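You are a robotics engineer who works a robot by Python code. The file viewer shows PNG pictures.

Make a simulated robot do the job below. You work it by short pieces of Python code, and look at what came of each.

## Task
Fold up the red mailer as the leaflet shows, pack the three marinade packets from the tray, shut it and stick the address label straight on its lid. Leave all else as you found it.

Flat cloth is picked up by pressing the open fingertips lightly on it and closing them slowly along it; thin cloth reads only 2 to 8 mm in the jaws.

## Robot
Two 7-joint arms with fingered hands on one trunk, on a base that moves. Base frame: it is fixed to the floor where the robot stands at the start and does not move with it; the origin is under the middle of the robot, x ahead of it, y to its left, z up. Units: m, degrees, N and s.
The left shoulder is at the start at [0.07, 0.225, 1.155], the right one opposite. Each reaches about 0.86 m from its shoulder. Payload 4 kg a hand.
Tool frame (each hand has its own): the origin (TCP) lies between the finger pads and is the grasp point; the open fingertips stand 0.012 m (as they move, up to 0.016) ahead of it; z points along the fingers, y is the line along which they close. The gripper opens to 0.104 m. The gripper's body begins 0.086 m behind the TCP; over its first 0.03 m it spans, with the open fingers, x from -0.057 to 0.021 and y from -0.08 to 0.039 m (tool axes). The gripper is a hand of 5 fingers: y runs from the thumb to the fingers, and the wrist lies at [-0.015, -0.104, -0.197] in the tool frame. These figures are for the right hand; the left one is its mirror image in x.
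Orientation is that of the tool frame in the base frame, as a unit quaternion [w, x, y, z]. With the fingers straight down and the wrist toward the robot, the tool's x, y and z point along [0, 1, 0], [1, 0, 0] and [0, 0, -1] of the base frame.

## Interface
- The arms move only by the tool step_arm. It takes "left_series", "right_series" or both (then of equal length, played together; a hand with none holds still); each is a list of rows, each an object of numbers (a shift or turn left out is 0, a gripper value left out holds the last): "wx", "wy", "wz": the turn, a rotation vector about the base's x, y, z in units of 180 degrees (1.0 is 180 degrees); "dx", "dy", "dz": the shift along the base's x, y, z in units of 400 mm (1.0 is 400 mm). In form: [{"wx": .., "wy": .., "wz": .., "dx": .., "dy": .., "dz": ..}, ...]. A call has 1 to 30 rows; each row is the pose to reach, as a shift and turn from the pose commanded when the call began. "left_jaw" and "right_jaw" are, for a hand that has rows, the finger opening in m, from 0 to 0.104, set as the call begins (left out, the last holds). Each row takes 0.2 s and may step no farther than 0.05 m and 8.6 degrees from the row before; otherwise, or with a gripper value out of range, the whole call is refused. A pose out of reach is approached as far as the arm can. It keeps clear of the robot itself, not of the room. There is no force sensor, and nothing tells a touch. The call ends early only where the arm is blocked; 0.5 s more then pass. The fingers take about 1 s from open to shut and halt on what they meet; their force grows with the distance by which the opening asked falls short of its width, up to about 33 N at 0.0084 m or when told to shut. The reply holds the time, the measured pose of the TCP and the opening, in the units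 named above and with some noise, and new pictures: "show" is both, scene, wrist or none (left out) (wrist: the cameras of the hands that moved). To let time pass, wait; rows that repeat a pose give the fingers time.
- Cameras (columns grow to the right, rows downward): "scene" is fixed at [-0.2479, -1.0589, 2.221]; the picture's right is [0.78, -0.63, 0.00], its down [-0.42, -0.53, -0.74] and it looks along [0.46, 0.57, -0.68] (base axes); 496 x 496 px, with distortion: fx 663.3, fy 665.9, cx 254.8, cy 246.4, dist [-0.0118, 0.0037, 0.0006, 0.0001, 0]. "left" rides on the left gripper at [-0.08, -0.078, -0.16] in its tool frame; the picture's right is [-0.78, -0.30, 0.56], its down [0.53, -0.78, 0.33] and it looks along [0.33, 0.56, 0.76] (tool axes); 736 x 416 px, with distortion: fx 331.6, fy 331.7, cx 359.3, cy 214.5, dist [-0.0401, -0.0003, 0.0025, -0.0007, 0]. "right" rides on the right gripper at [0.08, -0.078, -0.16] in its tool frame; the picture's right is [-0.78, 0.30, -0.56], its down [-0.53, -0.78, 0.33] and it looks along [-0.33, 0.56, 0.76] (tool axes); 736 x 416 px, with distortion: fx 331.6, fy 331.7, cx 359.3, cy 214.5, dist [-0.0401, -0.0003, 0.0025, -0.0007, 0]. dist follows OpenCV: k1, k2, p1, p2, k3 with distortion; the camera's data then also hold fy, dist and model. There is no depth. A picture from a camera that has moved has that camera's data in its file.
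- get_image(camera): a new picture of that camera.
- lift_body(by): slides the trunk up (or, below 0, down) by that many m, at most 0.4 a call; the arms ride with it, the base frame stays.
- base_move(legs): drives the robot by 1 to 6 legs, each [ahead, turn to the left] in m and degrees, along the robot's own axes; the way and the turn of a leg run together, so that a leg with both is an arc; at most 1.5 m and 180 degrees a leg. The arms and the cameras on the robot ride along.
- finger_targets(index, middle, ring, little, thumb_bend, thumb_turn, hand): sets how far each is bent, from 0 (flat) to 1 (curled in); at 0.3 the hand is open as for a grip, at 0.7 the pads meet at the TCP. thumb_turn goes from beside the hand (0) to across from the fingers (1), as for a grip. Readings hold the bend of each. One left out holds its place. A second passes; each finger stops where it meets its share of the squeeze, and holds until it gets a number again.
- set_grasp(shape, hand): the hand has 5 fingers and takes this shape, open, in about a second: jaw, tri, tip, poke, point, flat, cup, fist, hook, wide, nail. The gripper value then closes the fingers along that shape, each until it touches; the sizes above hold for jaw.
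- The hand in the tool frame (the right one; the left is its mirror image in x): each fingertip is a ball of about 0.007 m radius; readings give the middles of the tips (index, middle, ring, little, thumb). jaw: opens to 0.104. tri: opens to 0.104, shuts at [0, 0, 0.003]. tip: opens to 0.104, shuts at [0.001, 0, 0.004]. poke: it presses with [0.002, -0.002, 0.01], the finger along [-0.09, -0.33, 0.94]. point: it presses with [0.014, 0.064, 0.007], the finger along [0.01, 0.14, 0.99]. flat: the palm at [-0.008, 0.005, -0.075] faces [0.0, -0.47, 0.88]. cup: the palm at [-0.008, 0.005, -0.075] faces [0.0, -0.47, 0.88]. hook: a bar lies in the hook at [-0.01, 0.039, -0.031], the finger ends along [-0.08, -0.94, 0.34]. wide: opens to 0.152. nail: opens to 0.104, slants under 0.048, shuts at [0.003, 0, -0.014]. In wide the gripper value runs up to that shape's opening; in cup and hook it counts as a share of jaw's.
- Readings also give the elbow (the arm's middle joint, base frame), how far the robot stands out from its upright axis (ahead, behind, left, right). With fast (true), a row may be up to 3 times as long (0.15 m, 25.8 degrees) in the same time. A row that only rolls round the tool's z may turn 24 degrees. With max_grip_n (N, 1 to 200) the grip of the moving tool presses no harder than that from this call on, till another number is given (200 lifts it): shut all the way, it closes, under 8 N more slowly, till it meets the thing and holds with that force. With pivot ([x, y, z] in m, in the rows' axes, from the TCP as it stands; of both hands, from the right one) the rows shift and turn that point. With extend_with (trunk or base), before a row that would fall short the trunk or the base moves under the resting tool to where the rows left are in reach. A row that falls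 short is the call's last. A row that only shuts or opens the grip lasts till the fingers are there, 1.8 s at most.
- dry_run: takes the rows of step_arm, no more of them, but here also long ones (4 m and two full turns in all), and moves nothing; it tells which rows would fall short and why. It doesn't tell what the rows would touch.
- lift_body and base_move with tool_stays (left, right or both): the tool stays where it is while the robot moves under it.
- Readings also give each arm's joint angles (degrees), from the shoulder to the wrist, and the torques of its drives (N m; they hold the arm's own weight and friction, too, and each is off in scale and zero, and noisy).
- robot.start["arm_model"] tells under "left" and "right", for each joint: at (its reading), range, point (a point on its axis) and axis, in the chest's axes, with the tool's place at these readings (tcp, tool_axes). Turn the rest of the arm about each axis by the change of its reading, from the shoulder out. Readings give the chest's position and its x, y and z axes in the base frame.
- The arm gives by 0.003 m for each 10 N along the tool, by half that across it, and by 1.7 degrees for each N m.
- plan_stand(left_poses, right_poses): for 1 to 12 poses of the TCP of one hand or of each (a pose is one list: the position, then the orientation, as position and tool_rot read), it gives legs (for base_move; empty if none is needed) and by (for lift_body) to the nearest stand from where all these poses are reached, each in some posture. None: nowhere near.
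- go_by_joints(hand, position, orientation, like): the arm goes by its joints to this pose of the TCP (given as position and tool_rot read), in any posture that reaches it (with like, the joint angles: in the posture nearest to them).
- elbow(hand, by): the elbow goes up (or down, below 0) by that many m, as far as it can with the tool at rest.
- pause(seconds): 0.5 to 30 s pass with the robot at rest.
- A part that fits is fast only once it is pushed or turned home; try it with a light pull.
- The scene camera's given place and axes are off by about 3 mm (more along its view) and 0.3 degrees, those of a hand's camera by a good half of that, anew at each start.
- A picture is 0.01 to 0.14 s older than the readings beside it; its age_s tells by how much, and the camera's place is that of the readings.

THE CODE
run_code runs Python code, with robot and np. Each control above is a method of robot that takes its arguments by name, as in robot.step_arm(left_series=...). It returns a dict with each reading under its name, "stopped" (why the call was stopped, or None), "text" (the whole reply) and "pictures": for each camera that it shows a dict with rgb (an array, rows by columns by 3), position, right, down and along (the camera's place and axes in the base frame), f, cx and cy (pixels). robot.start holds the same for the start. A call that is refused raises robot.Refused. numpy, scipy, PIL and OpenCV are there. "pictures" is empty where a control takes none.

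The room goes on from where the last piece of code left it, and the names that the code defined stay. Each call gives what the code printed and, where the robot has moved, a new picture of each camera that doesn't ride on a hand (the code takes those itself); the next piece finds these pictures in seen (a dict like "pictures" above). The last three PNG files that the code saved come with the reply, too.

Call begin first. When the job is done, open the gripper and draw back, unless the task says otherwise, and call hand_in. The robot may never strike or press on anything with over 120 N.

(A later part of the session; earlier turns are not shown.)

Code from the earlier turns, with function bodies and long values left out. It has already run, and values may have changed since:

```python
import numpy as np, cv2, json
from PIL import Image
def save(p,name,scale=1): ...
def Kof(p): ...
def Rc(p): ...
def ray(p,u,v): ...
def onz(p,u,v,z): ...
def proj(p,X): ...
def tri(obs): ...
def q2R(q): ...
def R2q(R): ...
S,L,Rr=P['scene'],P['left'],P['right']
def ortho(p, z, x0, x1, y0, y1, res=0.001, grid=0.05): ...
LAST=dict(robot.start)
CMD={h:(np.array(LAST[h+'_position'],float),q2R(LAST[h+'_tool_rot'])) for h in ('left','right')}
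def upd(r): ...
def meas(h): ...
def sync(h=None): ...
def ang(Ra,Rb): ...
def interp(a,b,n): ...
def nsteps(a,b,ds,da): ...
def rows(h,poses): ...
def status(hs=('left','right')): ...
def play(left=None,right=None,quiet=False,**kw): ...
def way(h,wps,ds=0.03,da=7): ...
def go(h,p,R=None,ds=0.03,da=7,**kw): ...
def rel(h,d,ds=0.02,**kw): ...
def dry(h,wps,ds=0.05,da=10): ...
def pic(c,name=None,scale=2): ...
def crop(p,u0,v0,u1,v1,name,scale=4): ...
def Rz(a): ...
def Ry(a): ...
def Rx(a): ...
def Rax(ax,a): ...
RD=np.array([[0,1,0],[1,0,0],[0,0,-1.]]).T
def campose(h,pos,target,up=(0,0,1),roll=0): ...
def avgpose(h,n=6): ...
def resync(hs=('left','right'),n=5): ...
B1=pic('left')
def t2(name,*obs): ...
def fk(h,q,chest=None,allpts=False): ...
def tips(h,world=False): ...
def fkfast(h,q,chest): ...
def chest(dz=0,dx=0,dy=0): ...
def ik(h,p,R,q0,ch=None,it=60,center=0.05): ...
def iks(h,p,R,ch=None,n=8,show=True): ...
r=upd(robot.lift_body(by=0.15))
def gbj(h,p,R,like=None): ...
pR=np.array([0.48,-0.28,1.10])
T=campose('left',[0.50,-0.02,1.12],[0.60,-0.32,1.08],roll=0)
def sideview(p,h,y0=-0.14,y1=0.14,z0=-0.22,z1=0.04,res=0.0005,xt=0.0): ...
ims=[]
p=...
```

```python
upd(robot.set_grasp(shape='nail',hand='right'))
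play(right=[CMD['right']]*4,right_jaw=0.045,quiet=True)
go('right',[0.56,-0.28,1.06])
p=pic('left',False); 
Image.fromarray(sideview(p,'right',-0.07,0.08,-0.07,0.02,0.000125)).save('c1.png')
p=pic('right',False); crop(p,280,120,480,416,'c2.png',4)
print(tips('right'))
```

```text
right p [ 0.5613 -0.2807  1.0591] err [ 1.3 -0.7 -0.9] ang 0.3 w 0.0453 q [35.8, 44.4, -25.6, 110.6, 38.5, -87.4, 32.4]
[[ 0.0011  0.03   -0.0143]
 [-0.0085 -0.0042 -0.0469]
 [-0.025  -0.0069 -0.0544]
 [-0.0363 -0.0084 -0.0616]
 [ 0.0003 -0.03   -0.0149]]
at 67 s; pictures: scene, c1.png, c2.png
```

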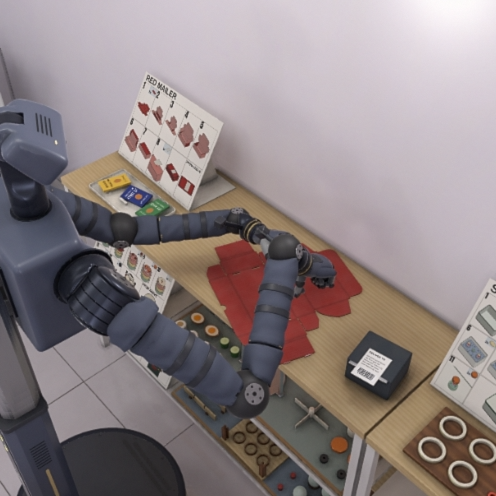

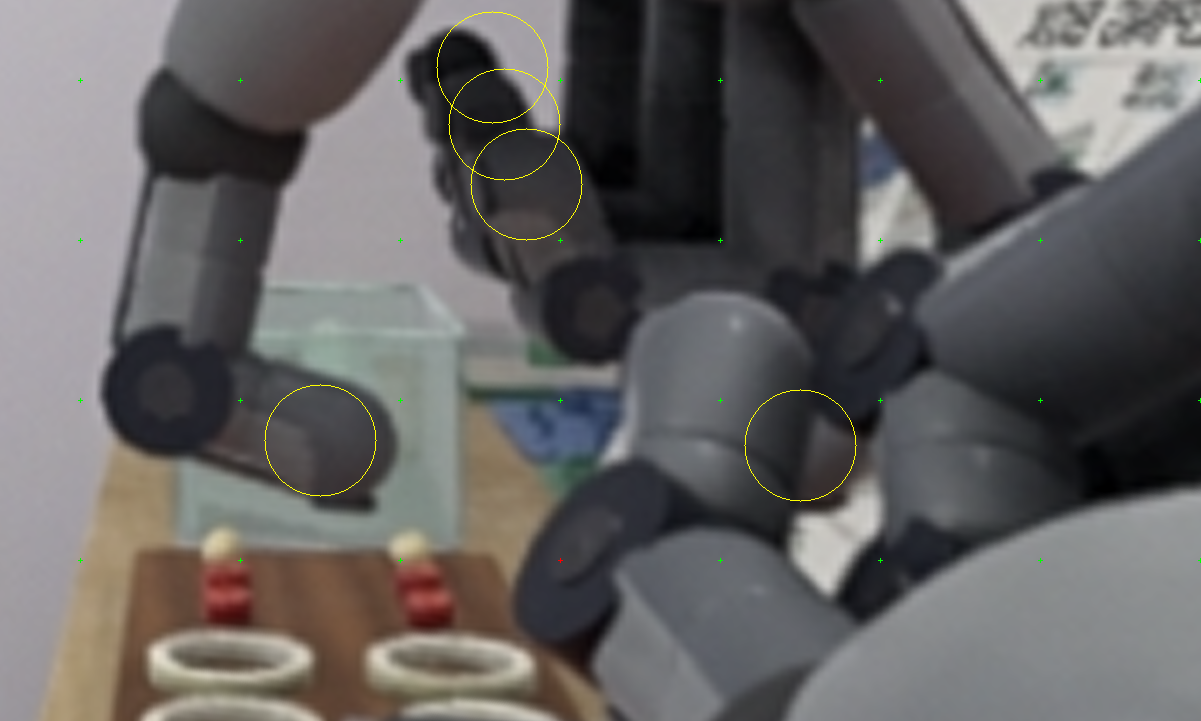

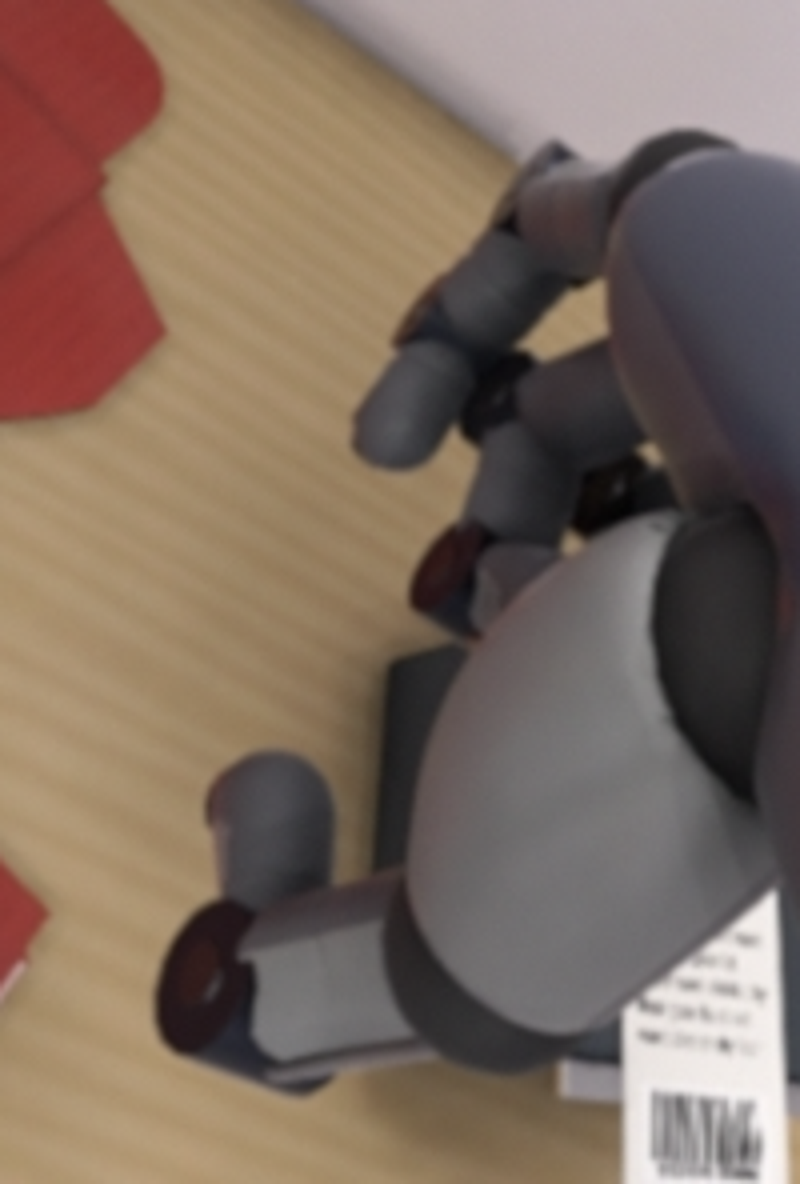

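```python
T=campose('left',[0.52,0.04,1.25],[0.62,0.10,0.88],up=(1,0,0),roll=0)
go('right',[0.50,-0.42,1.10])
w=[([0.52,0.05,1.08],Rz(-20)@RD),T]; print(dry('left',w))
play(left=way('left',w,0.04,7))
B2=pic('left')
# box frame guess
def boxR(psi): return Rz(psi)
def ortho_box(p,c,psi,z,x0,x1,y0,y1,res=0.0004,grid=0.02):
    q=dict(p); Rb=Rz(psi); c3=np.array([c[0],c[1],0])
    q['position']=Rb.T@(np.array(p['position'])-c3)
    for k in ('right','down','along'): q[k]=Rb.T@np.array(p[k])
    return ortho(q,z,x0,x1,y0,y1,res,grid)
Image.fromarray(ortho_box(B2,[0.5625,-0.0945],-15.6,0.880,-0.14,0.30,-0.26,0.26,0.0004,0.05)).save('o2.png')
```

```text
right p [ 0.5006 -0.4206  1.0981] err [ 0.6 -0.6 -1.9] ang 0.2 w 0.0453 q [14.2, 67.4, -0.2, 112.9, 60.6, -77.3, 21.7]
every row is in reach
left fingertips at the last pose, as now bent (base frame): [[0.541, 0.084, 1.112], [0.533, 0.096, 1.108], [0.524, 0.111, 1.109], [0.519, 0.123, 1.108], [0.563, 0.065, 1.076]]
left p [0.5361 0.0665 1.0565] err [ 0.3772 -0.7705 -0.9047] ang 0.3 w 0.0 q [54.4, 29.9, -53.6, 108.9, 44.4, -94.2, 89.2]
at 74 s; pictures: scene, left.png, o2.png
```

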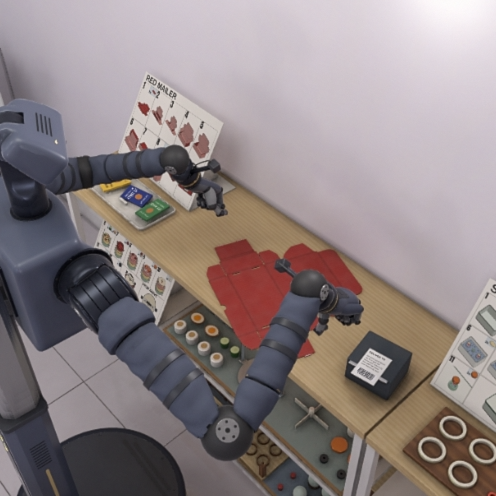

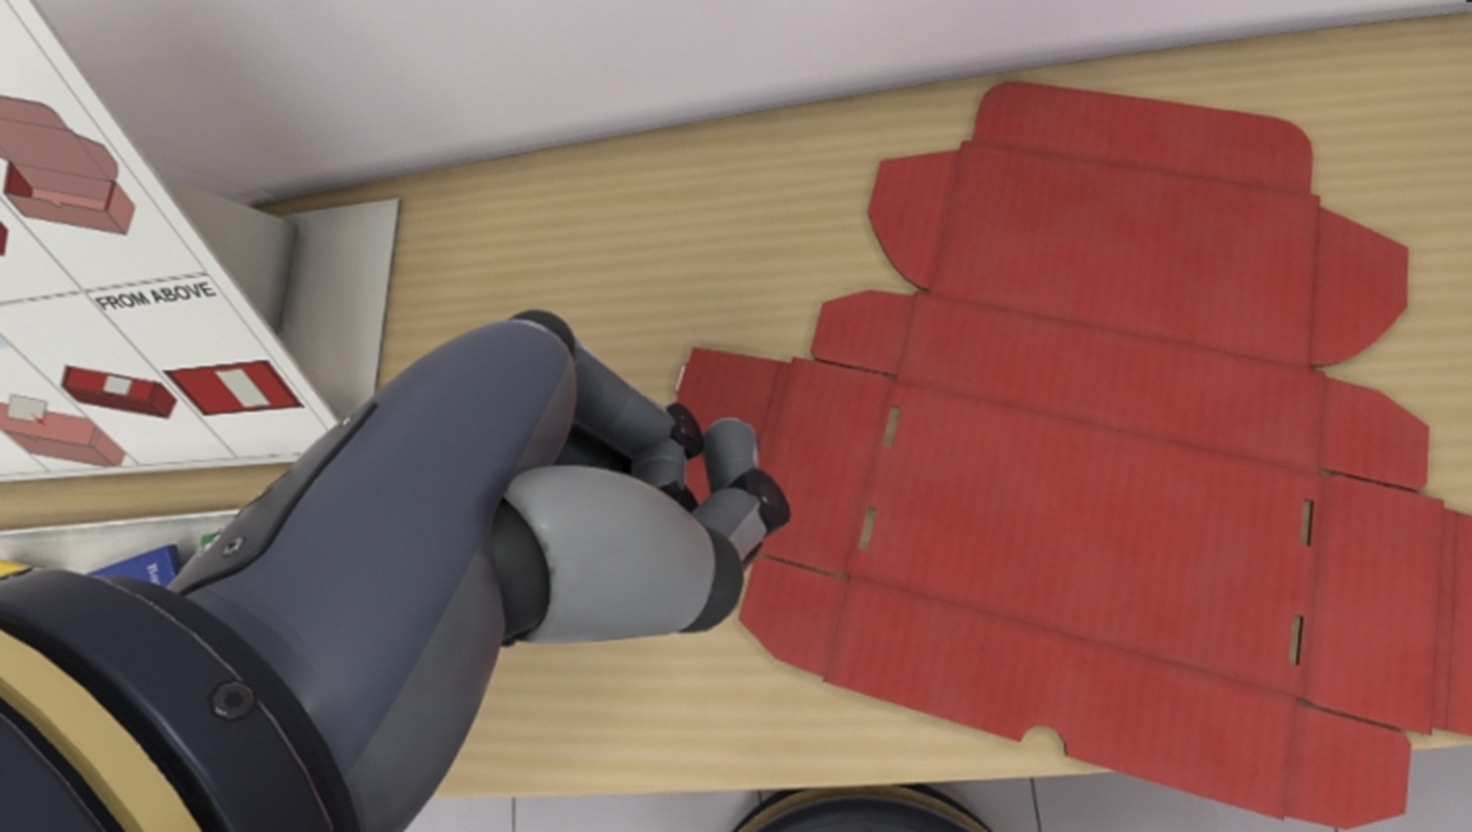

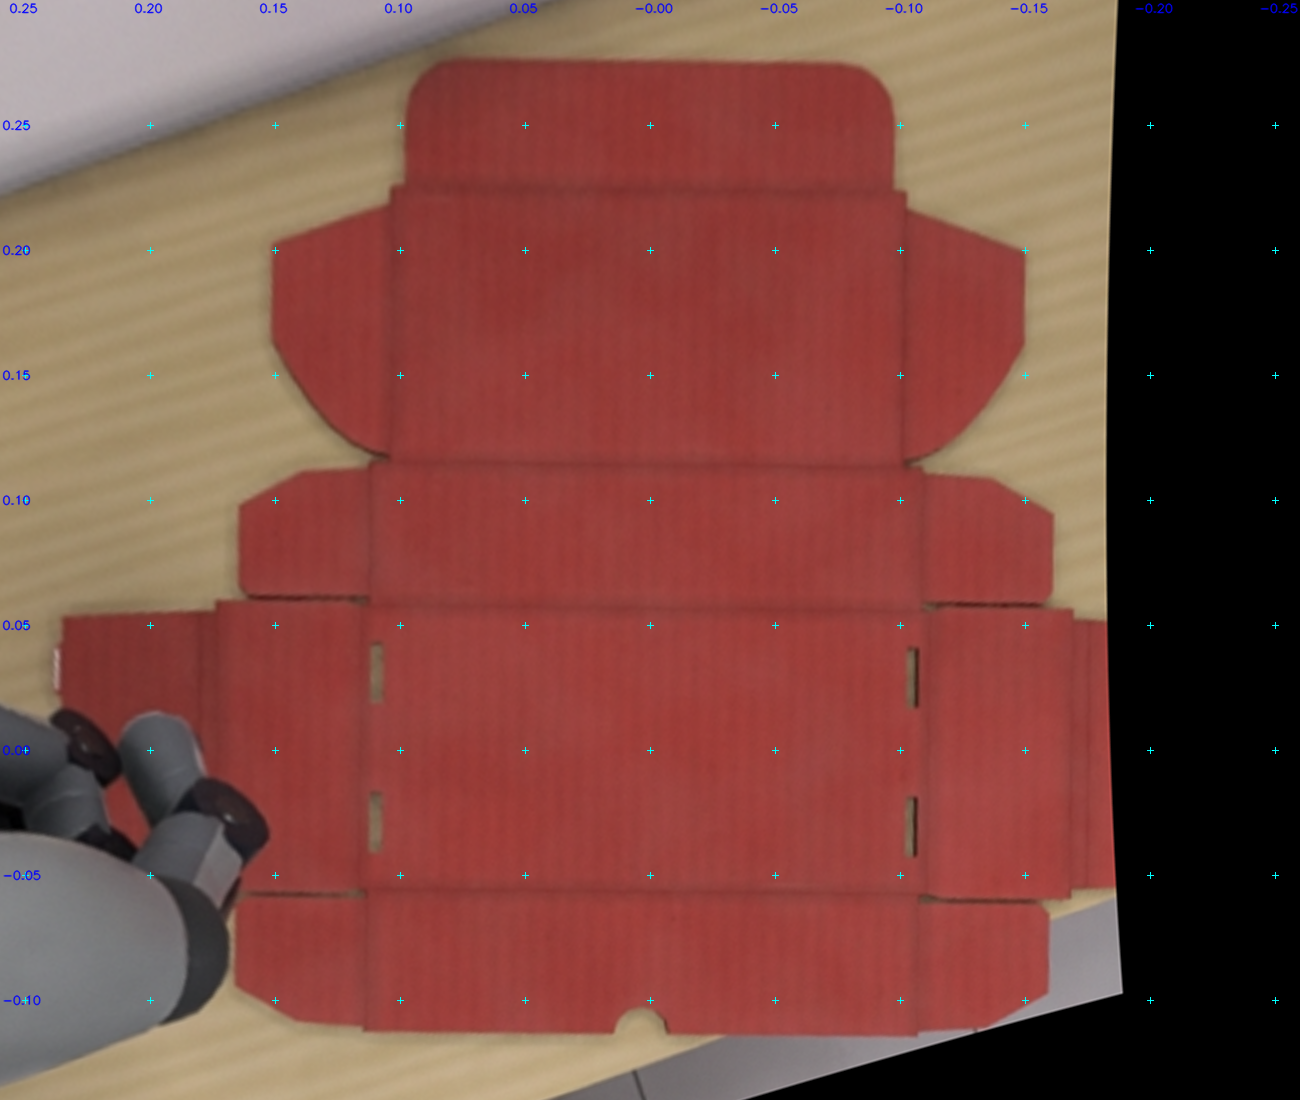

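```python
BOX=dict(c=np.array([0.5630,-0.0926]),psi=-16.0,z=0.880)
def W(X,Y,Z=0):
    v=Rz(BOX['psi'])@np.array([X,Y,0.]); return np.array([BOX['c'][0]+v[0],BOX['c'][1]+v[1],BOX['z']+Z])
def Bx(p):
    return Rz(-BOX['psi'])@(np.array(p)-[BOX['c'][0],BOX['c'][1],BOX['z']])
def RB(yaw=0): return Rz(BOX['psi']+yaw)@RD
def jac(h):
    tp,TR,pts,axs=fkfast(h,LAST[h+'_joint angles'],chest()); return np.vstack([np.cross(axs,tp-pts).T,axs.T])
def tau(h): return np.array(LAST[h+'_joint torques'])
def force(h,t0):
    J=jac(h)[:3]; return -np.linalg.lstsq(J.T,tau(h)-t0,rcond=None)[0]
go('left',[0.50,0.25,1.08],RD)
upd(robot.set_grasp(shape='tri',hand='right'))
play(right=way('right',[(W(0,0,0.12),RB(45)),(W(0,0,0.025),RB(45))],0.03),right_jaw=0.09)
print(tips('right',True))
t0=tau('right')
for k in range(12):
    z=0.019-0.001*k
    go('right',W(0,0,z),quiet=True)
    if k==0: t0=tau('right')
    print('%.4f'%z,np.round((meas('right')[0]-CMD['right'][0])*1000,1),np.round(force('right',t0),1),np.round(tips('right',True)[[0,1,4],2],4),LAST['right_grip_width'],np.round(tau('right')-t0,2))
    if force('right',t0)[2]>7: break
```

```text
left p [0.4987 0.2502 1.0819] err [-1.3  0.2  1.9] ang 0.2 w 0.0 q [52.0, 61.8, -51.2, 125.8, 48.0, -81.9, 55.5]
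right p [ 0.5655 -0.0921  0.9056] err [2.5 0.5 0.6] ang 0.3 w 0.0889 q [32.5, 25.3, -43.9, 94.6, 31.6, -65.4, 14.4]
[[ 0.6077 -0.0596  0.9016]
 [ 0.6156 -0.0751  0.9022]
 [ 0.5717 -0.1175  0.9599]
 [ 0.5759 -0.1282  0.967 ]
 [ 0.5188 -0.118   0.9021]]
0.0190 [1.9 1.  0.4] [-0. -0. -0.] [0.8953 0.896  0.896 ] 0.0889 [0. 0. 0. 0. 0. 0. 0.]
0.0180 [ 1.9 -0.7  0.9] [ 0.6  1.1 -0.9] [0.8948 0.8955 0.8955] 0.0889 [ 0.08  0.55  0.45  0.02  0.13  0.04 -0.06]
0.0170 [0.7 0.4 0.4] [ 0.3  1.  -0.5] [0.8933 0.894  0.894 ] 0.0889 [ 0.1   0.64  0.27 -0.12  0.04  0.03 -0.03]
0.0160 [ 0.6 -0.4  0.3] [-1.6 -0.6  1.1] [0.8922 0.8929 0.8929] 0.0889 [ 0.1  -0.24  0.25 -0.41  0.02  0.02 -0.07]
0.0150 [ 1.5 -0.6  0.6] [-1.4 -0.3  0.7] [0.8915 0.8922 0.8922] 0.0889 [ 0.26 -0.07  0.33 -0.35  0.01  0.01  0.02]
0.0140 [0.7 0.  0.9] [-2.3 -0.7  3.1] [0.891  0.8911 0.8914] 0.0889 [-0.32  0.   -0.46 -1.13  0.01 -0.26 -0.07]
0.0130 [ 0.3 -0.3  2.1] [-0.3 -0.2  4.7] [0.8913 0.8911 0.8914] 0.0888 [-2.41  0.27 -0.83 -1.56  0.1  -0.55 -0.03]
0.0120 [ 0.2 -0.3  3.1] [1.  1.4 4.8] [0.8917 0.8914 0.891 ] 0.0892 [-2.93  1.31 -1.06 -1.92  0.13 -0.78 -0.04]
0.0110 [ 0.1 -0.4  4.1] [1.1 1.4 4.6] [0.8917 0.8914 0.891 ] 0.0893 [-2.76  1.33 -1.18 -1.85  0.21 -0.75 -0.03]
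0.0100 [ 0.4 -0.2  4.8] [1.7 1.7 5.6] [0.8914 0.8912 0.8907] 0.0887 [-3.56  1.61 -1.56 -2.19  0.25 -0.86 -0.05]
0.0090 [ 0.5 -0.2  5.6] [-1.2  0.1  9.3] [0.8915 0.8912 0.8902] 0.0887 [-4.16  1.12 -1.95 -3.25  0.14 -0.97 -0.09]
at 86 s; pictures: scene
```

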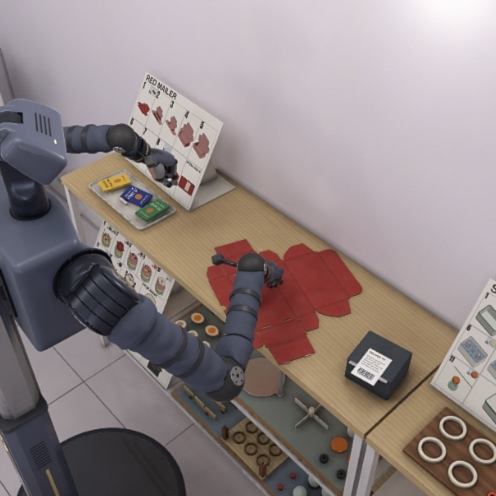

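```python
p0,R0=CMD['right']
tgt=np.array([0.516,-0.02,p0[2]+0.001])
go('right',tgt,Rz(19.9)@R0,ds=0.008,da=2)
print(force('right',t0))
rel('right',[0,0,0.05])
BOX.update(c=np.array([0.516,-0.02]),psi=3.9,z=0.8825)
go('right',[0.48,-0.36,1.06],RD)
VIEW_L=campose('left',[0.48,0.10,1.25],[0.57,0.15,0.88],up=(1,0,0),roll=0)
go('left',*VIEW_L)
B3=pic('left')
Image.fromarray(ortho_box(B3,BOX['c'],BOX['psi'],0.8815,-0.14,0.30,-0.26,0.26,0.0004,0.05)).save('o2.png')
```

```text
right p [ 0.5182 -0.0207  0.8935] err [ 2.2 -0.7  3.5] ang 0.9 w 0.0863 q [32.9, 22.3, -50.8, 95.7, 38.2, -62.3, 1.1]
[ 0.7994 -4.2672  6.2927]
right p [ 0.5171 -0.0204  0.9388] err [ 1.1 -0.4 -1.2] ang 0.2 w 0.0884 q [36.1, 22.9, -49.3, 100.8, 40.5, -69.4, 3.7]
right p [ 0.4795 -0.3625  1.0623] err [-0.5 -2.5  2.3] ang 0.2 w 0.0883 q [11.8, 69.2, -9.1, 122.5, 53.5, -72.7, 35.0]
left p [0.4925 0.1211 1.0571] err [ 1.4825 -1.1123  0.6693] ang 0.3 w 0.0 q [49.8, 42.0, -50.2, 119.6, 50.6, -92.1, 90.6]
at 95 s; pictures: scene, left.png, o2.png
```

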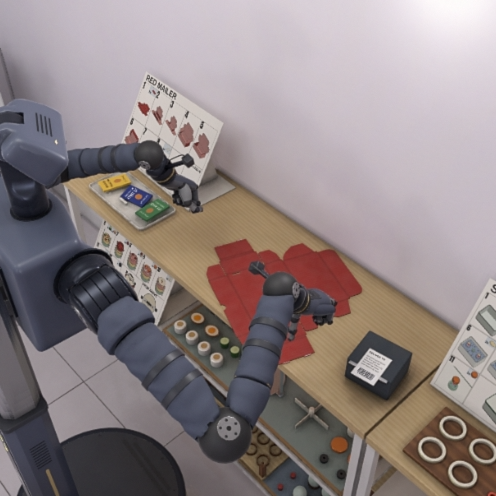

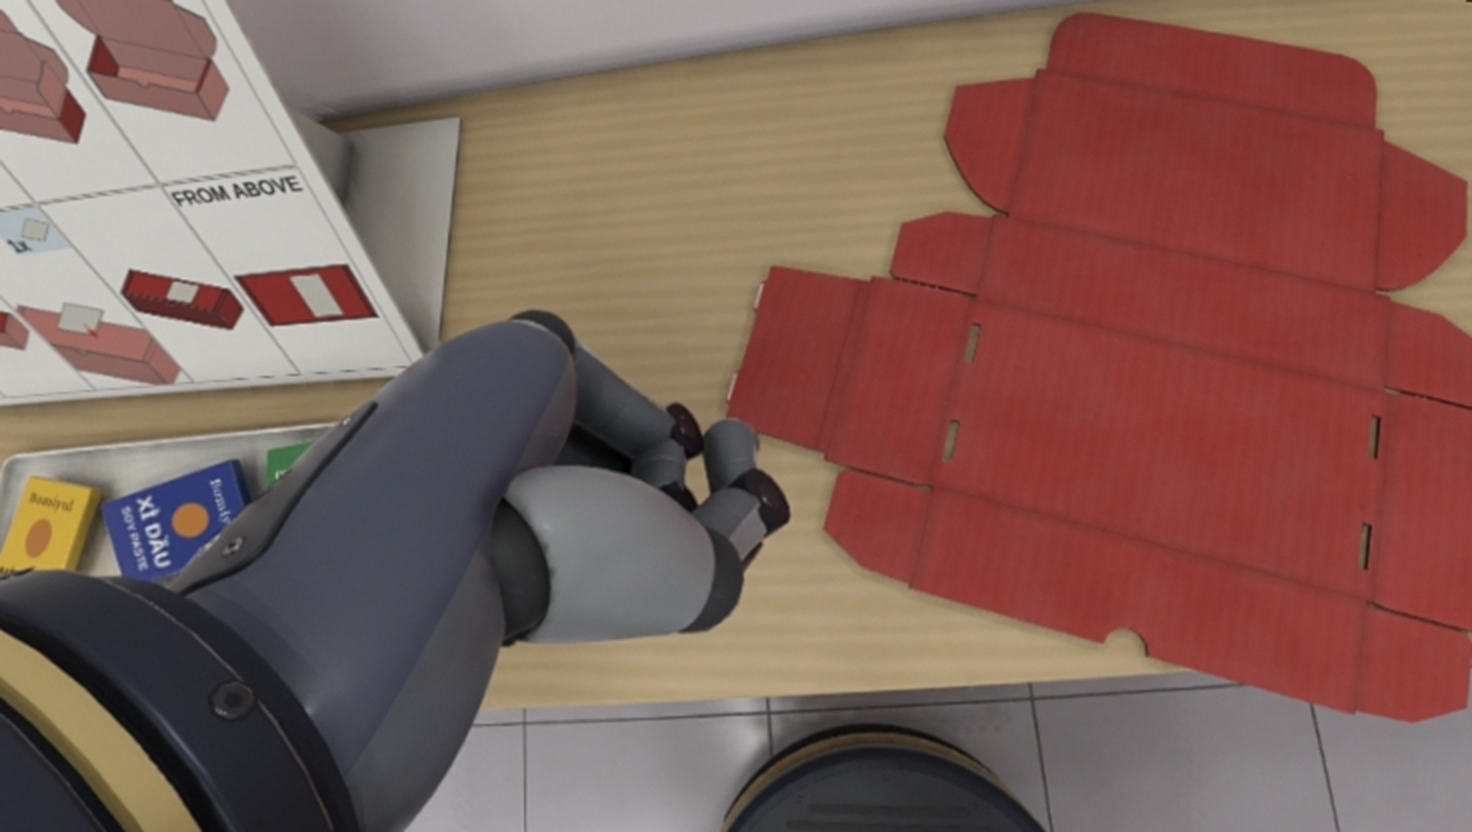

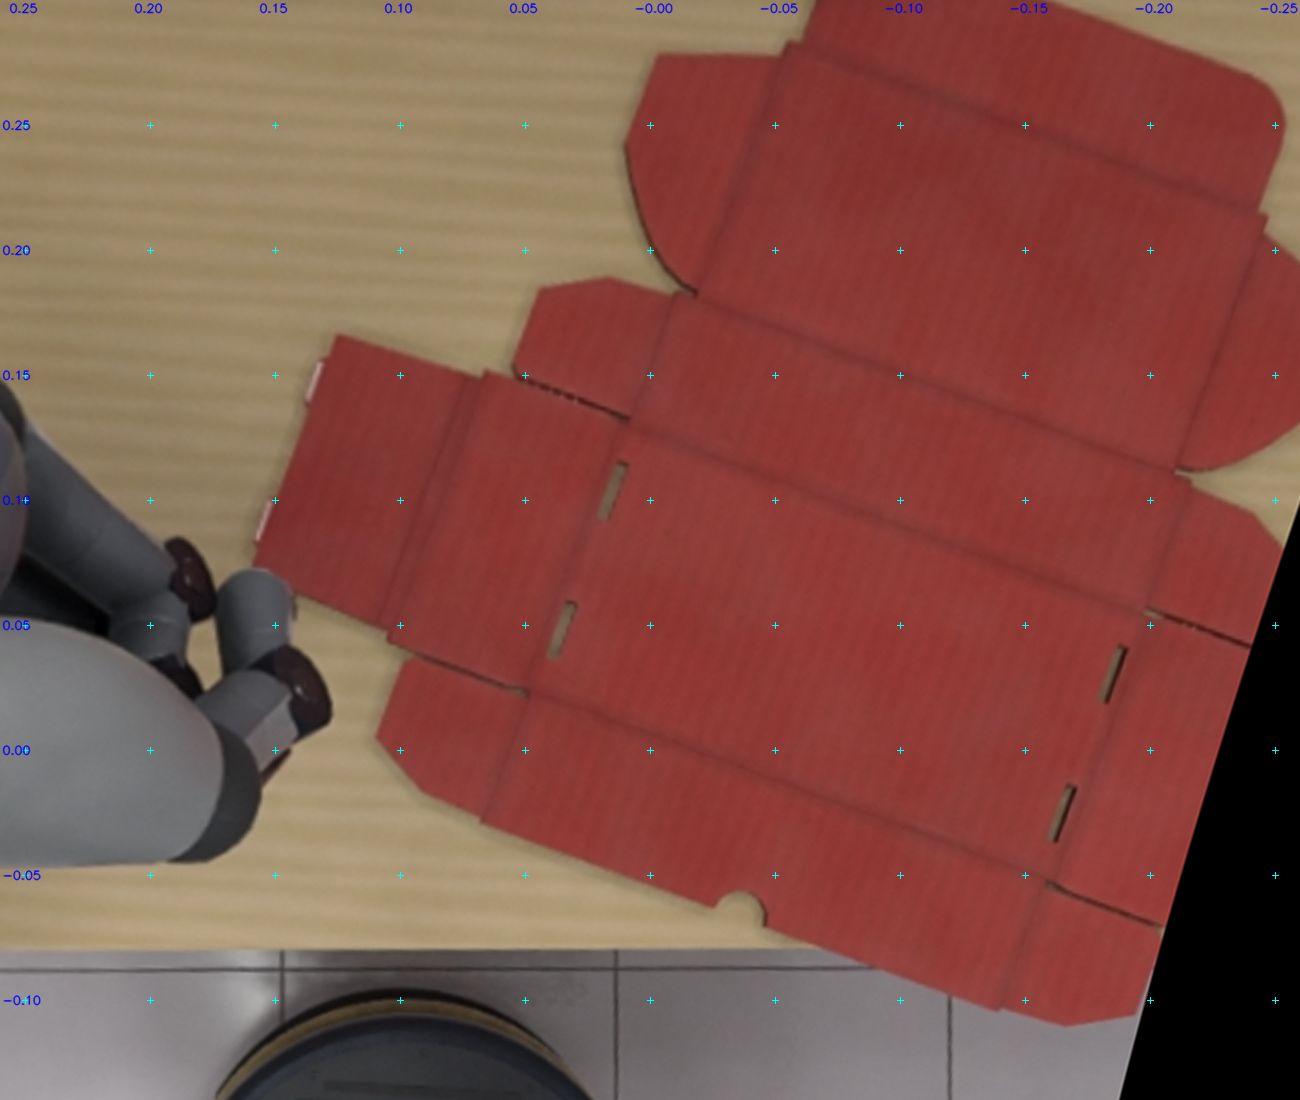

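```python
BOX.update(c=np.array([0.5630,-0.0926]),psi=-16.0,z=0.8825)
def RB(yaw=0,pitch=0,roll=0): return Rz(BOX['psi']+yaw)@Ry(-pitch)@Rx(roll)@RD
def at(local,world,R): return (np.array(world,float)-R@np.array(local,float),R)
# panels: name: (parent, hinge point, outward dir, polygon)
PAN={}
PAN['base']=(None,None,None,[(-.057,-.1135),(.057,-.1135),(.057,.1135),(-.057,.1135)])
PAN['F']=('base',(-.057,0),(-1,0),[(-.057,-.110),(-.057,.110),(-.1135,.110),(-.1135,.011),(-.106,.008),(-.103,0),(-.106,-.008),(-.1135,-.011),(-.1135,-.110)])
PAN['B']=('base',(.057,0),(1,0),[(.057,-.110),(.057,.110),(.1145,.110),(.1145,-.110)])
PAN['lid']=('B',(.1145,0),(1,0),[(.1145,-.103),(.1145,.103),(.2245,.103),(.2245,-.103)])
PAN['tuck']=('lid',(.2245,0),(1,0),[(.2245,-.0975),(.2245,.0975),(.256,.0975),(.270,.092),(.276,.078),(.276,-.078),(.270,-.092),(.256,-.0975)])
for s,n in ((1,'L'),(-1,'R')):
    PAN['wing'+n]=('lid',(0,s*.102),(0,s),[(x,s*y) for x,y in [(.117,.102),(.120,.113),(.129,.126),(.145,.139),(.163,.150),(.201,.150),(.217,.102)]])
    PAN['eB'+n]=('B',(0,s*.110),(0,s),[(x,s*y) for x,y in [(.060,.110),(.060,.158),(.065,.1625),(.096,.1625),(.110,.137),(.112,.110)]])
    PAN['eF'+n]=('F',(0,s*.110),(0,s),[(-x,s*y) for x,y in [(.060,.110),(.060,.158),(.065,.1625),(.096,.1625),(.110,.137),(.112,.110)]])
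    PAN['S'+n]=('base',(0,s*.1135),(0,s),[(x,s*y) for x,y in [(-.058,.1135),(.058,.1135),(.058,.171),(-.058,.171)]])
    PAN['T'+n]=('S'+n,(0,s*.171),(0,s),[(x,s*y) for x,y in [(-.054,.171),(.054,.171),(.054,.178),(-.054,.178)]])
    PAN['I'+n]=('T'+n,(0,s*.178),(0,s),[(x,s*y) for x,y in [(-.054,.178),(.054,.178),(.052,.233),(.04,.233),(.039,.237),(.021,.237),(.02,.233),(-.02,.233),(-.021,.237),(-.039,.237),(-.04,.233),(-.052,.233)]])
ANG={k:0. for k in PAN}
def panT(name,A=None):
    A={**ANG,**(A or {})}
    par,hp,od,_=PAN[name]
    if par is None: return np.eye(3),np.zeros(3)
    R0,t0=panT(par,A); od3=np.array([od[0],od[1],0.]); hp3=np.array([hp[0],hp[1],0.])
    R=Rax(np.cross(od3,[0,0,1.]),A[name]); return R0@R,R0@(hp3-R@hp3)+t0
def PB(name,X,Y,Z=0,A=None):
    R,t=panT(name,A); return R@np.array([X,Y,Z],float)+t
def PW(name,X,Y,Z=0,A=None): return W(*PB(name,X,Y,Z,A))
def overlay(p,name=None,A=None,scale=2,only=None,box=None,hands=()):
    im=cv2.resize(np.ascontiguousarray(p['rgb']).astype(np.uint8),None,fx=scale,fy=scale,interpolation=cv2.INTER_CUBIC)
    for k,(par,hp,od,poly) in PAN.items():
        if only and k not in only: continue
        pts=[PW(k,x,y,0,A) for x,y in poly]; pts.append(pts[0])
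        for a,b in zip(pts[:-1],pts[1:]):
            seg=np.linspace(a,b,6); Y=(seg-p['position'])@Rc(p)
            if (Y[:,2]<0.02).any() or (np.hypot(Y[:,0],Y[:,1])/Y[:,2]>1.9).any(): continue
            uv=(proj(p,seg)+0.5)*scale-0.5
            cv2.polylines(im,[np.round(uv*16).astype(np.int32)],False,(0,255,0),1,cv2.LINE_AA,4)
    for h in hands:
        for t in tips(h,True):
            uv=(proj(p,t)[0]+0.5)*scale-0.5; d=(t-p['position'])@p['along']
            if d>0.02: cv2.circle(im,(int(uv[0]),int(uv[1])),int(0.007/d*p['f']*scale),(255,255,0),1,cv2.LINE_AA)
    if box: im=im[box[1]*scale:box[3]*scale,box[0]*scale:box[2]*scale]
    if name: Image.fromarray(im).save(name)
    return im
overlay(B3,'c1.png'); overlay(Rr,'c2.png')
print(tri([(B3,1375/2,437/2),(Rr,317/2,134/2),(B1,1140/2,498/2),(B2,1307/2,522/2)]))
```

```text
(array([ 0.5611, -0.205 ,  0.8799]), [0.0022118017661943356, 0.002974346900537209, 0.0011731861795155779, 0.0012680208869785229])
at 95 s; pictures: c1.png, c2.png
```

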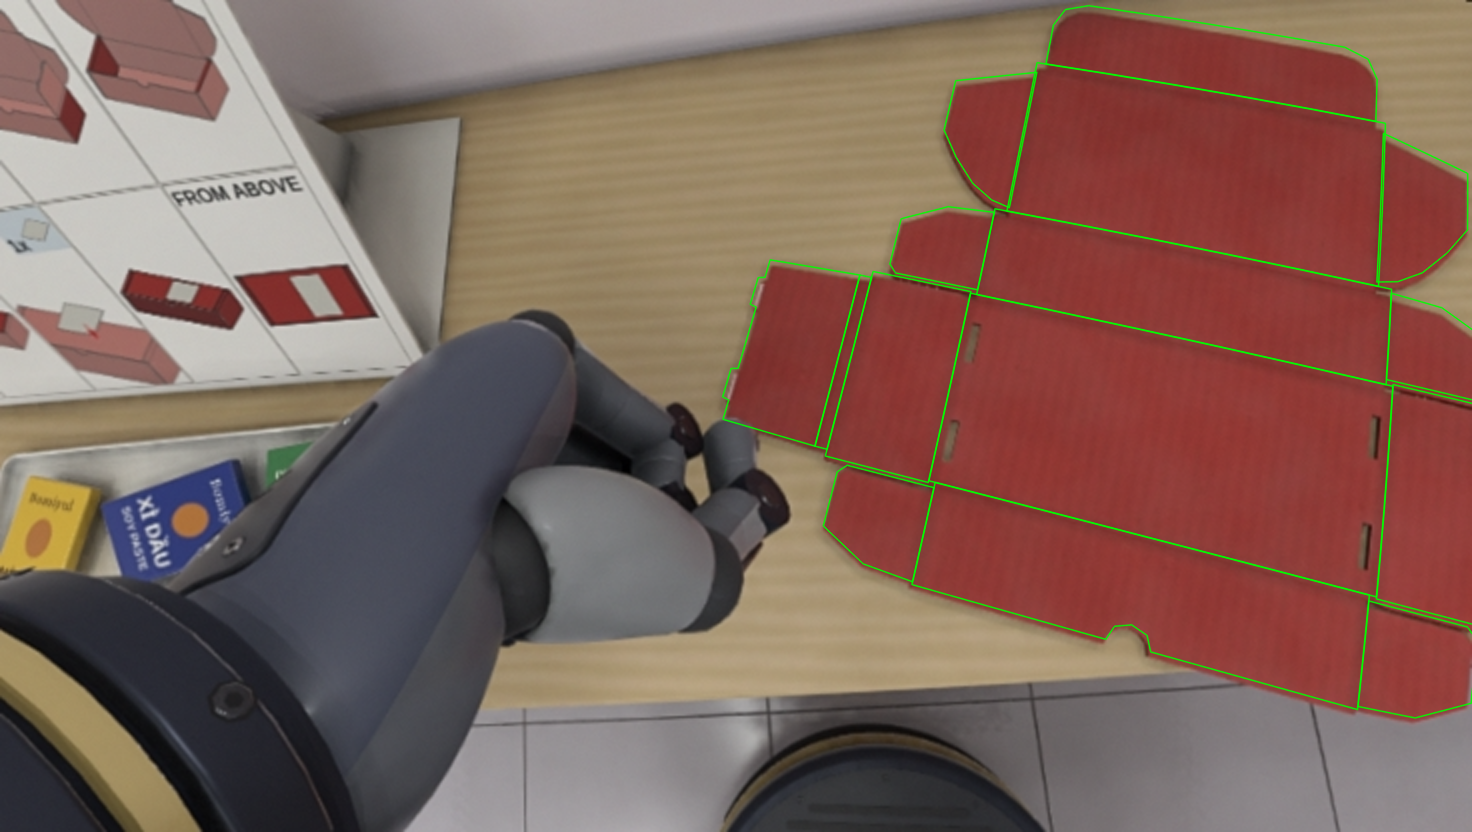

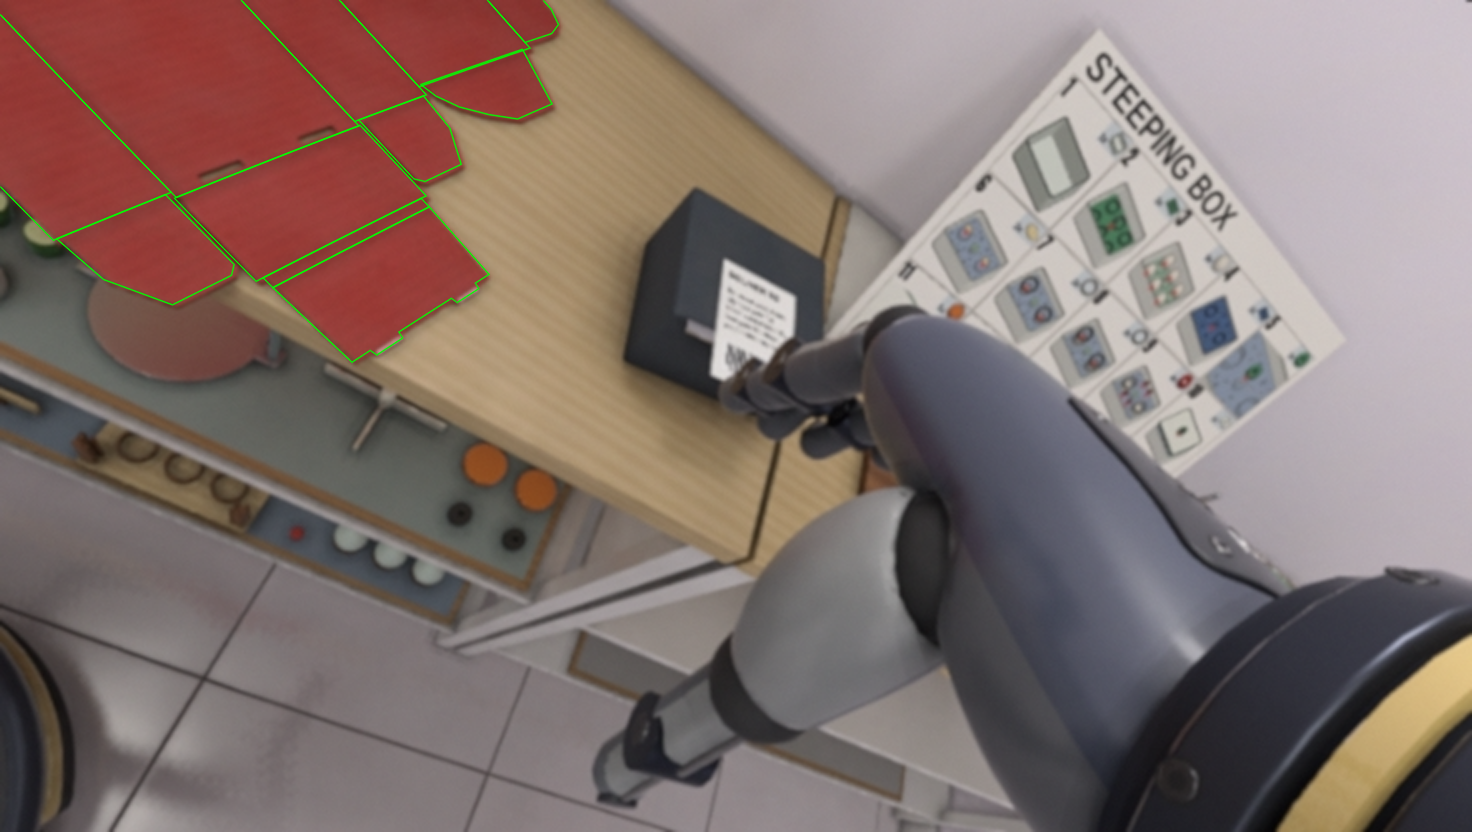

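```python
BOX['z']=0.8815
def press(h,maxd=0.012,F=5,step=0.001,dirn=(0,0,-1),lag=0.003,verbose=True):
    d=np.array(dirn,float); d/=np.linalg.norm(d)
    rel(h,d*step,quiet=True); t0=tau(h); e0=meas(h)[0]-CMD[h][0]; log=[]
    for k in range(int(round(maxd/step))-1):
        rel(h,d*step,quiet=True)
        f=-force(h,t0)@d; e=-(meas(h)[0]-CMD[h][0]-e0)@d; log.append((round(f,1),round(e*1000,1)))
        if f>F and e>0.001 or e>lag+0.002: break
    if verbose: print('press',h,log,'tipsZ',np.round(tips(h,True)[:,2]-BOX['z'],4))
    return log
def shape(h,s,w=None):
    upd(robot.set_grasp(shape=s,hand=h))
    if w is not None: jaw(h,w)
def jaw(h,w,n=3,**kw): return play(**{h:[CMD[h]]*n,h+'_jaw':w},quiet=True,**kw)
def fing(h,**kw): return upd(robot.finger_targets(hand=h,**kw))
shape('left','tri',0.07); shape('right','nail',0.048)
wl=[(W(0.02,0.045,0.12),RB(-70)),(W(0.02,0.045,0.022),RB(-70))]
print(dry('left',wl))
play(left=way('left',wl))
press('left',0.014)
TH=np.array([0.0,-0.0295,-0.0145])  # thumb ball centre, nail 0.048
Rr_=RB(0,30)
wr=[at(TH,W(-0.14,-0.095,0.10),Rr_),at(TH,W(-0.135,-0.095,0.03),Rr_)]
print(dry('right',wr+[at(TH,W(-0.135,-0.095,-0.014),Rr_),at(TH,W(-0.105,-0.095,-0.014),Rr_)]))
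play(right=way('right',wr))
overlay(pic('left',False),'left.png',hands=['right']);overlay(pic('right',False),'right.png',hands=['right'])
```

```text
every row is in reach
left fingertips at the last pose, as now bent (base frame): [[0.589, -0.097, 0.899], [0.607, -0.096, 0.899], [0.619, -0.046, 0.959], [0.631, -0.044, 0.965], [0.592, -0.012, 0.901]]
left p [ 0.5931 -0.0525  0.9024] err [-1.5289  2.356  -1.1   ] ang 0.1 w 0.0709 q [58.2, 5.7, -65.1, 51.3, 82.5, -60.8, -54.9]
press left [(np.float64(-0.1), np.float64(-1.6)), (np.float64(-1.4), np.float64(-1.6)), (np.float64(0.1), np.float64(-1.3)), (np.float64(0.6), np.float64(-1.8)), (np.float64(0.5), np.float64(-2.5)), (np.float64(-0.3), np.float64(-2.4)), (np.float64(-0.2), np.float64(-1.7)), (np.float64(3.2), np.float64(-0.3)), (np.float64(3.4), np.float64(0.6)), (np.float64(5.0), np.float64(1.4)), (np.float64(3.8), np.float64(2.5)), (np.float64(6.4), np.float64(3.4))] tipsZ [0.0099 0.0097 0.0687 0.0751 0.011 ]
every row is in reach
right fingertips at the last pose, as now bent (base frame): [[0.487, -0.169, 0.897], [0.439, -0.165, 0.908], [0.427, -0.179, 0.913], [0.421, -0.189, 0.919], [0.434, -0.153, 0.866]]
right p [ 0.4403 -0.1547  0.9153] err [1.7287 1.0491 1.6074] ang 0.3 w 0.0482 q [-0.8, 28.9, -50.2, 121.9, -46.5, -77.6, 75.6]
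at 115 s; pictures: scene, left.png, right.png
```

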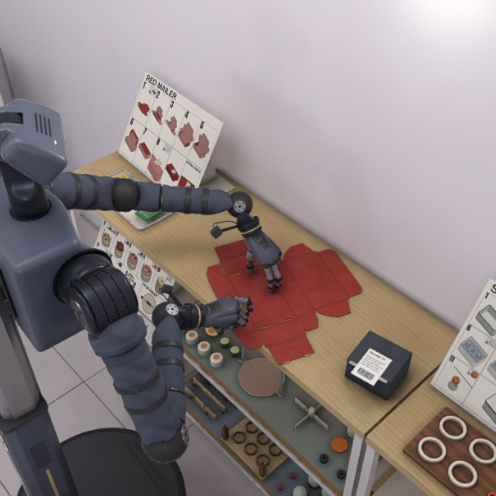

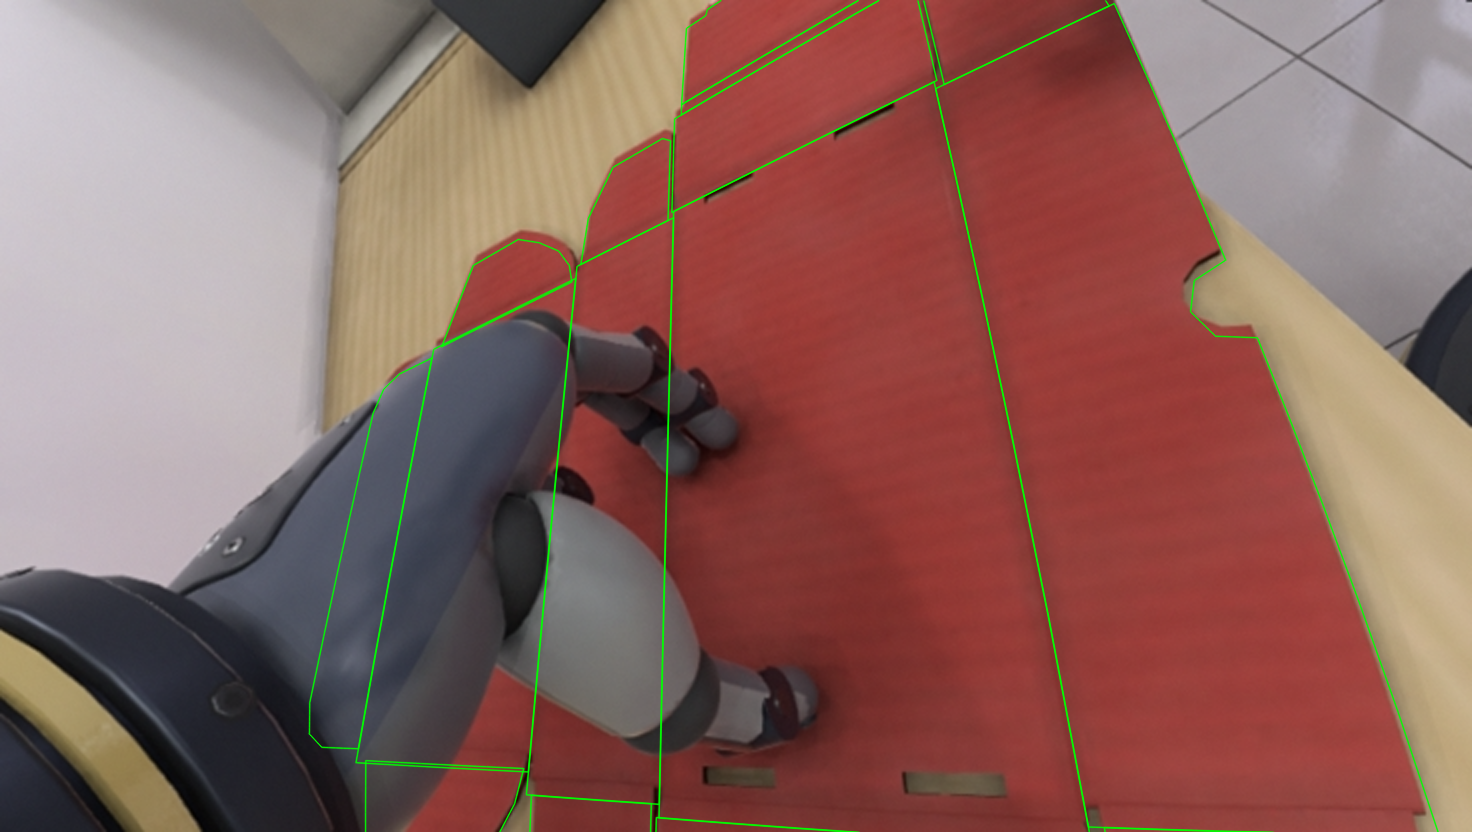

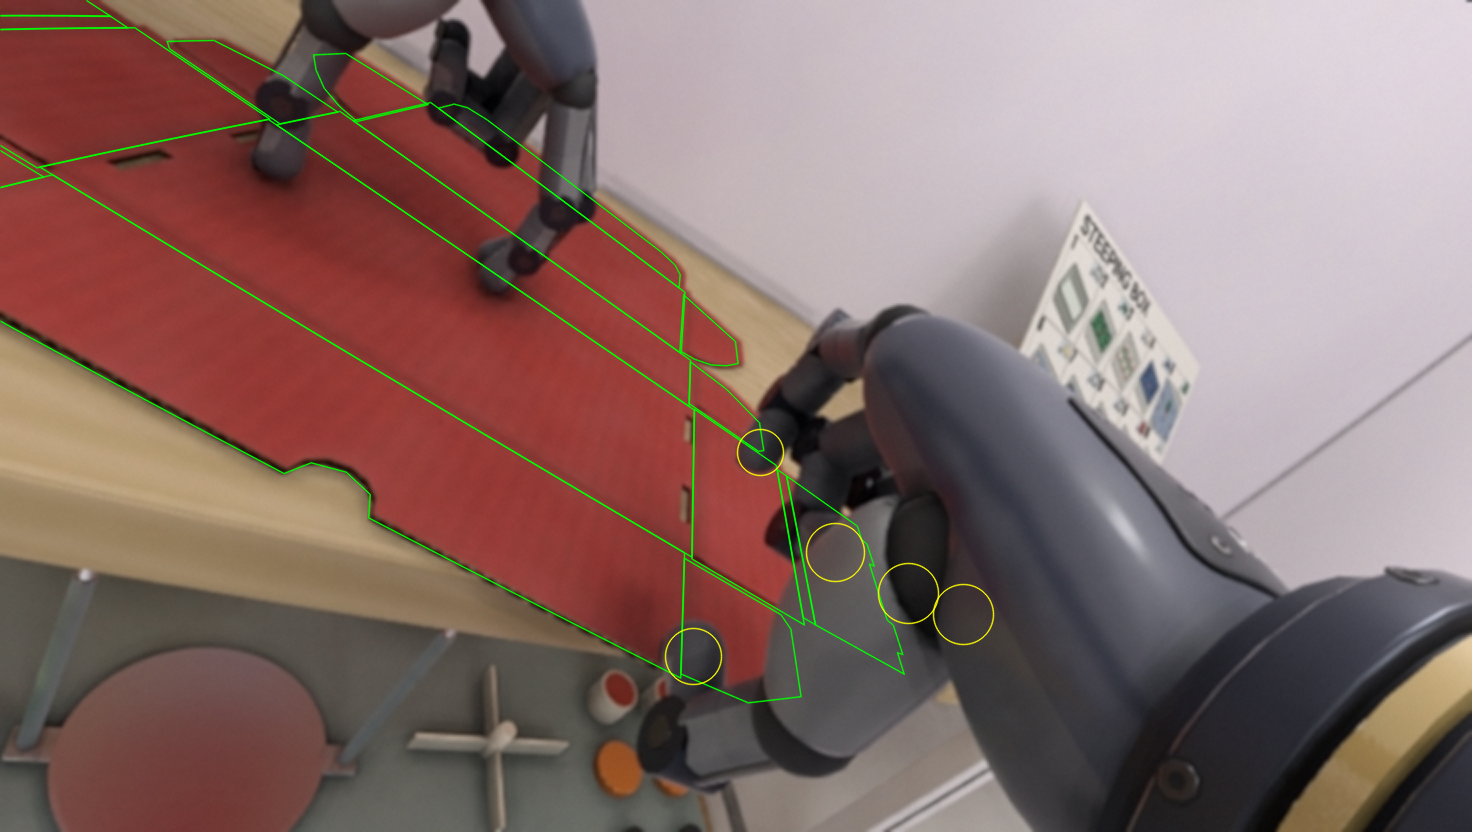

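```python
def arcF(th,r,Y,off=0.0105):
    return PW('F',-0.057-r,Y,-off,{'F':th})
Rr_=RB(0,30)
play(right=way('right',[at(TH,W(-0.135,-0.095,-0.014),Rr_),at(TH,W(-0.107,-0.095,-0.014),Rr_)],0.01))
t0=tau('right')
seq=[at(TH,arcF(th,r,-0.095),Rr_) for th,r in [(0,0.049),(5,0.049),(10,0.048),(20,0.046),(30,0.044),(40,0.042)]]
play(right=way('right',seq,0.006)); print(force('right',t0))
overlay(pic('left',False),'c1.png',{'F':40},hands=['right'])
seq=[at(TH,arcF(th,0.040,Y),RB(0,pt)) for th,Y,pt in [(50,-0.092,28),(60,-0.09,25),(70,-0.087,22),(80,-0.085,20),(90,-0.085,20)]]
play(right=way('right',seq,0.006)); print(force('right',t0))
overlay(pic('left',False),'c2.png',{'F':90},hands=['right'])
go('right',*at(TH,arcF(45,0.06,-0.085,0.025),RB(0,20)),ds=0.01)
overlay(pic('left',False),'c3.png',{'F':70},hands=['right'])
```

```text
right p [ 0.4646 -0.1628  0.8689] err [-0.8867  0.6669 -0.7926] ang 0.3 w 0.0482 q [1.1, 28.4, -49.7, 111.4, -46.7, -70.8, 81.8]
right p [ 0.4748 -0.1683  0.9027] err [-1.3344 -1.7799  0.0538] ang 0.2 w 0.048 q [2.6, 29.2, -47.6, 116.1, -42.8, -72.7, 76.6]
[-2.3536  0.1405 -4.0212]
right p [ 0.5043 -0.1687  0.9162] err [-1.7999 -3.9904 -1.7641] ang 0.4 w 0.0485 q [10.6, 27.5, -43.6, 115.8, -24.1, -77.8, 66.1]
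[-12.009   -2.406   -4.8682]
right p [ 0.4604 -0.1513  0.9017] err [ 1.9826 -0.2631 -1.0128] ang 0.2 w 0.048 q [5.0, 27.6, -47.2, 119.7, -30.7, -80.0, 69.7]
at 124 s; pictures: scene, c1.png, c2.png, c3.png
```

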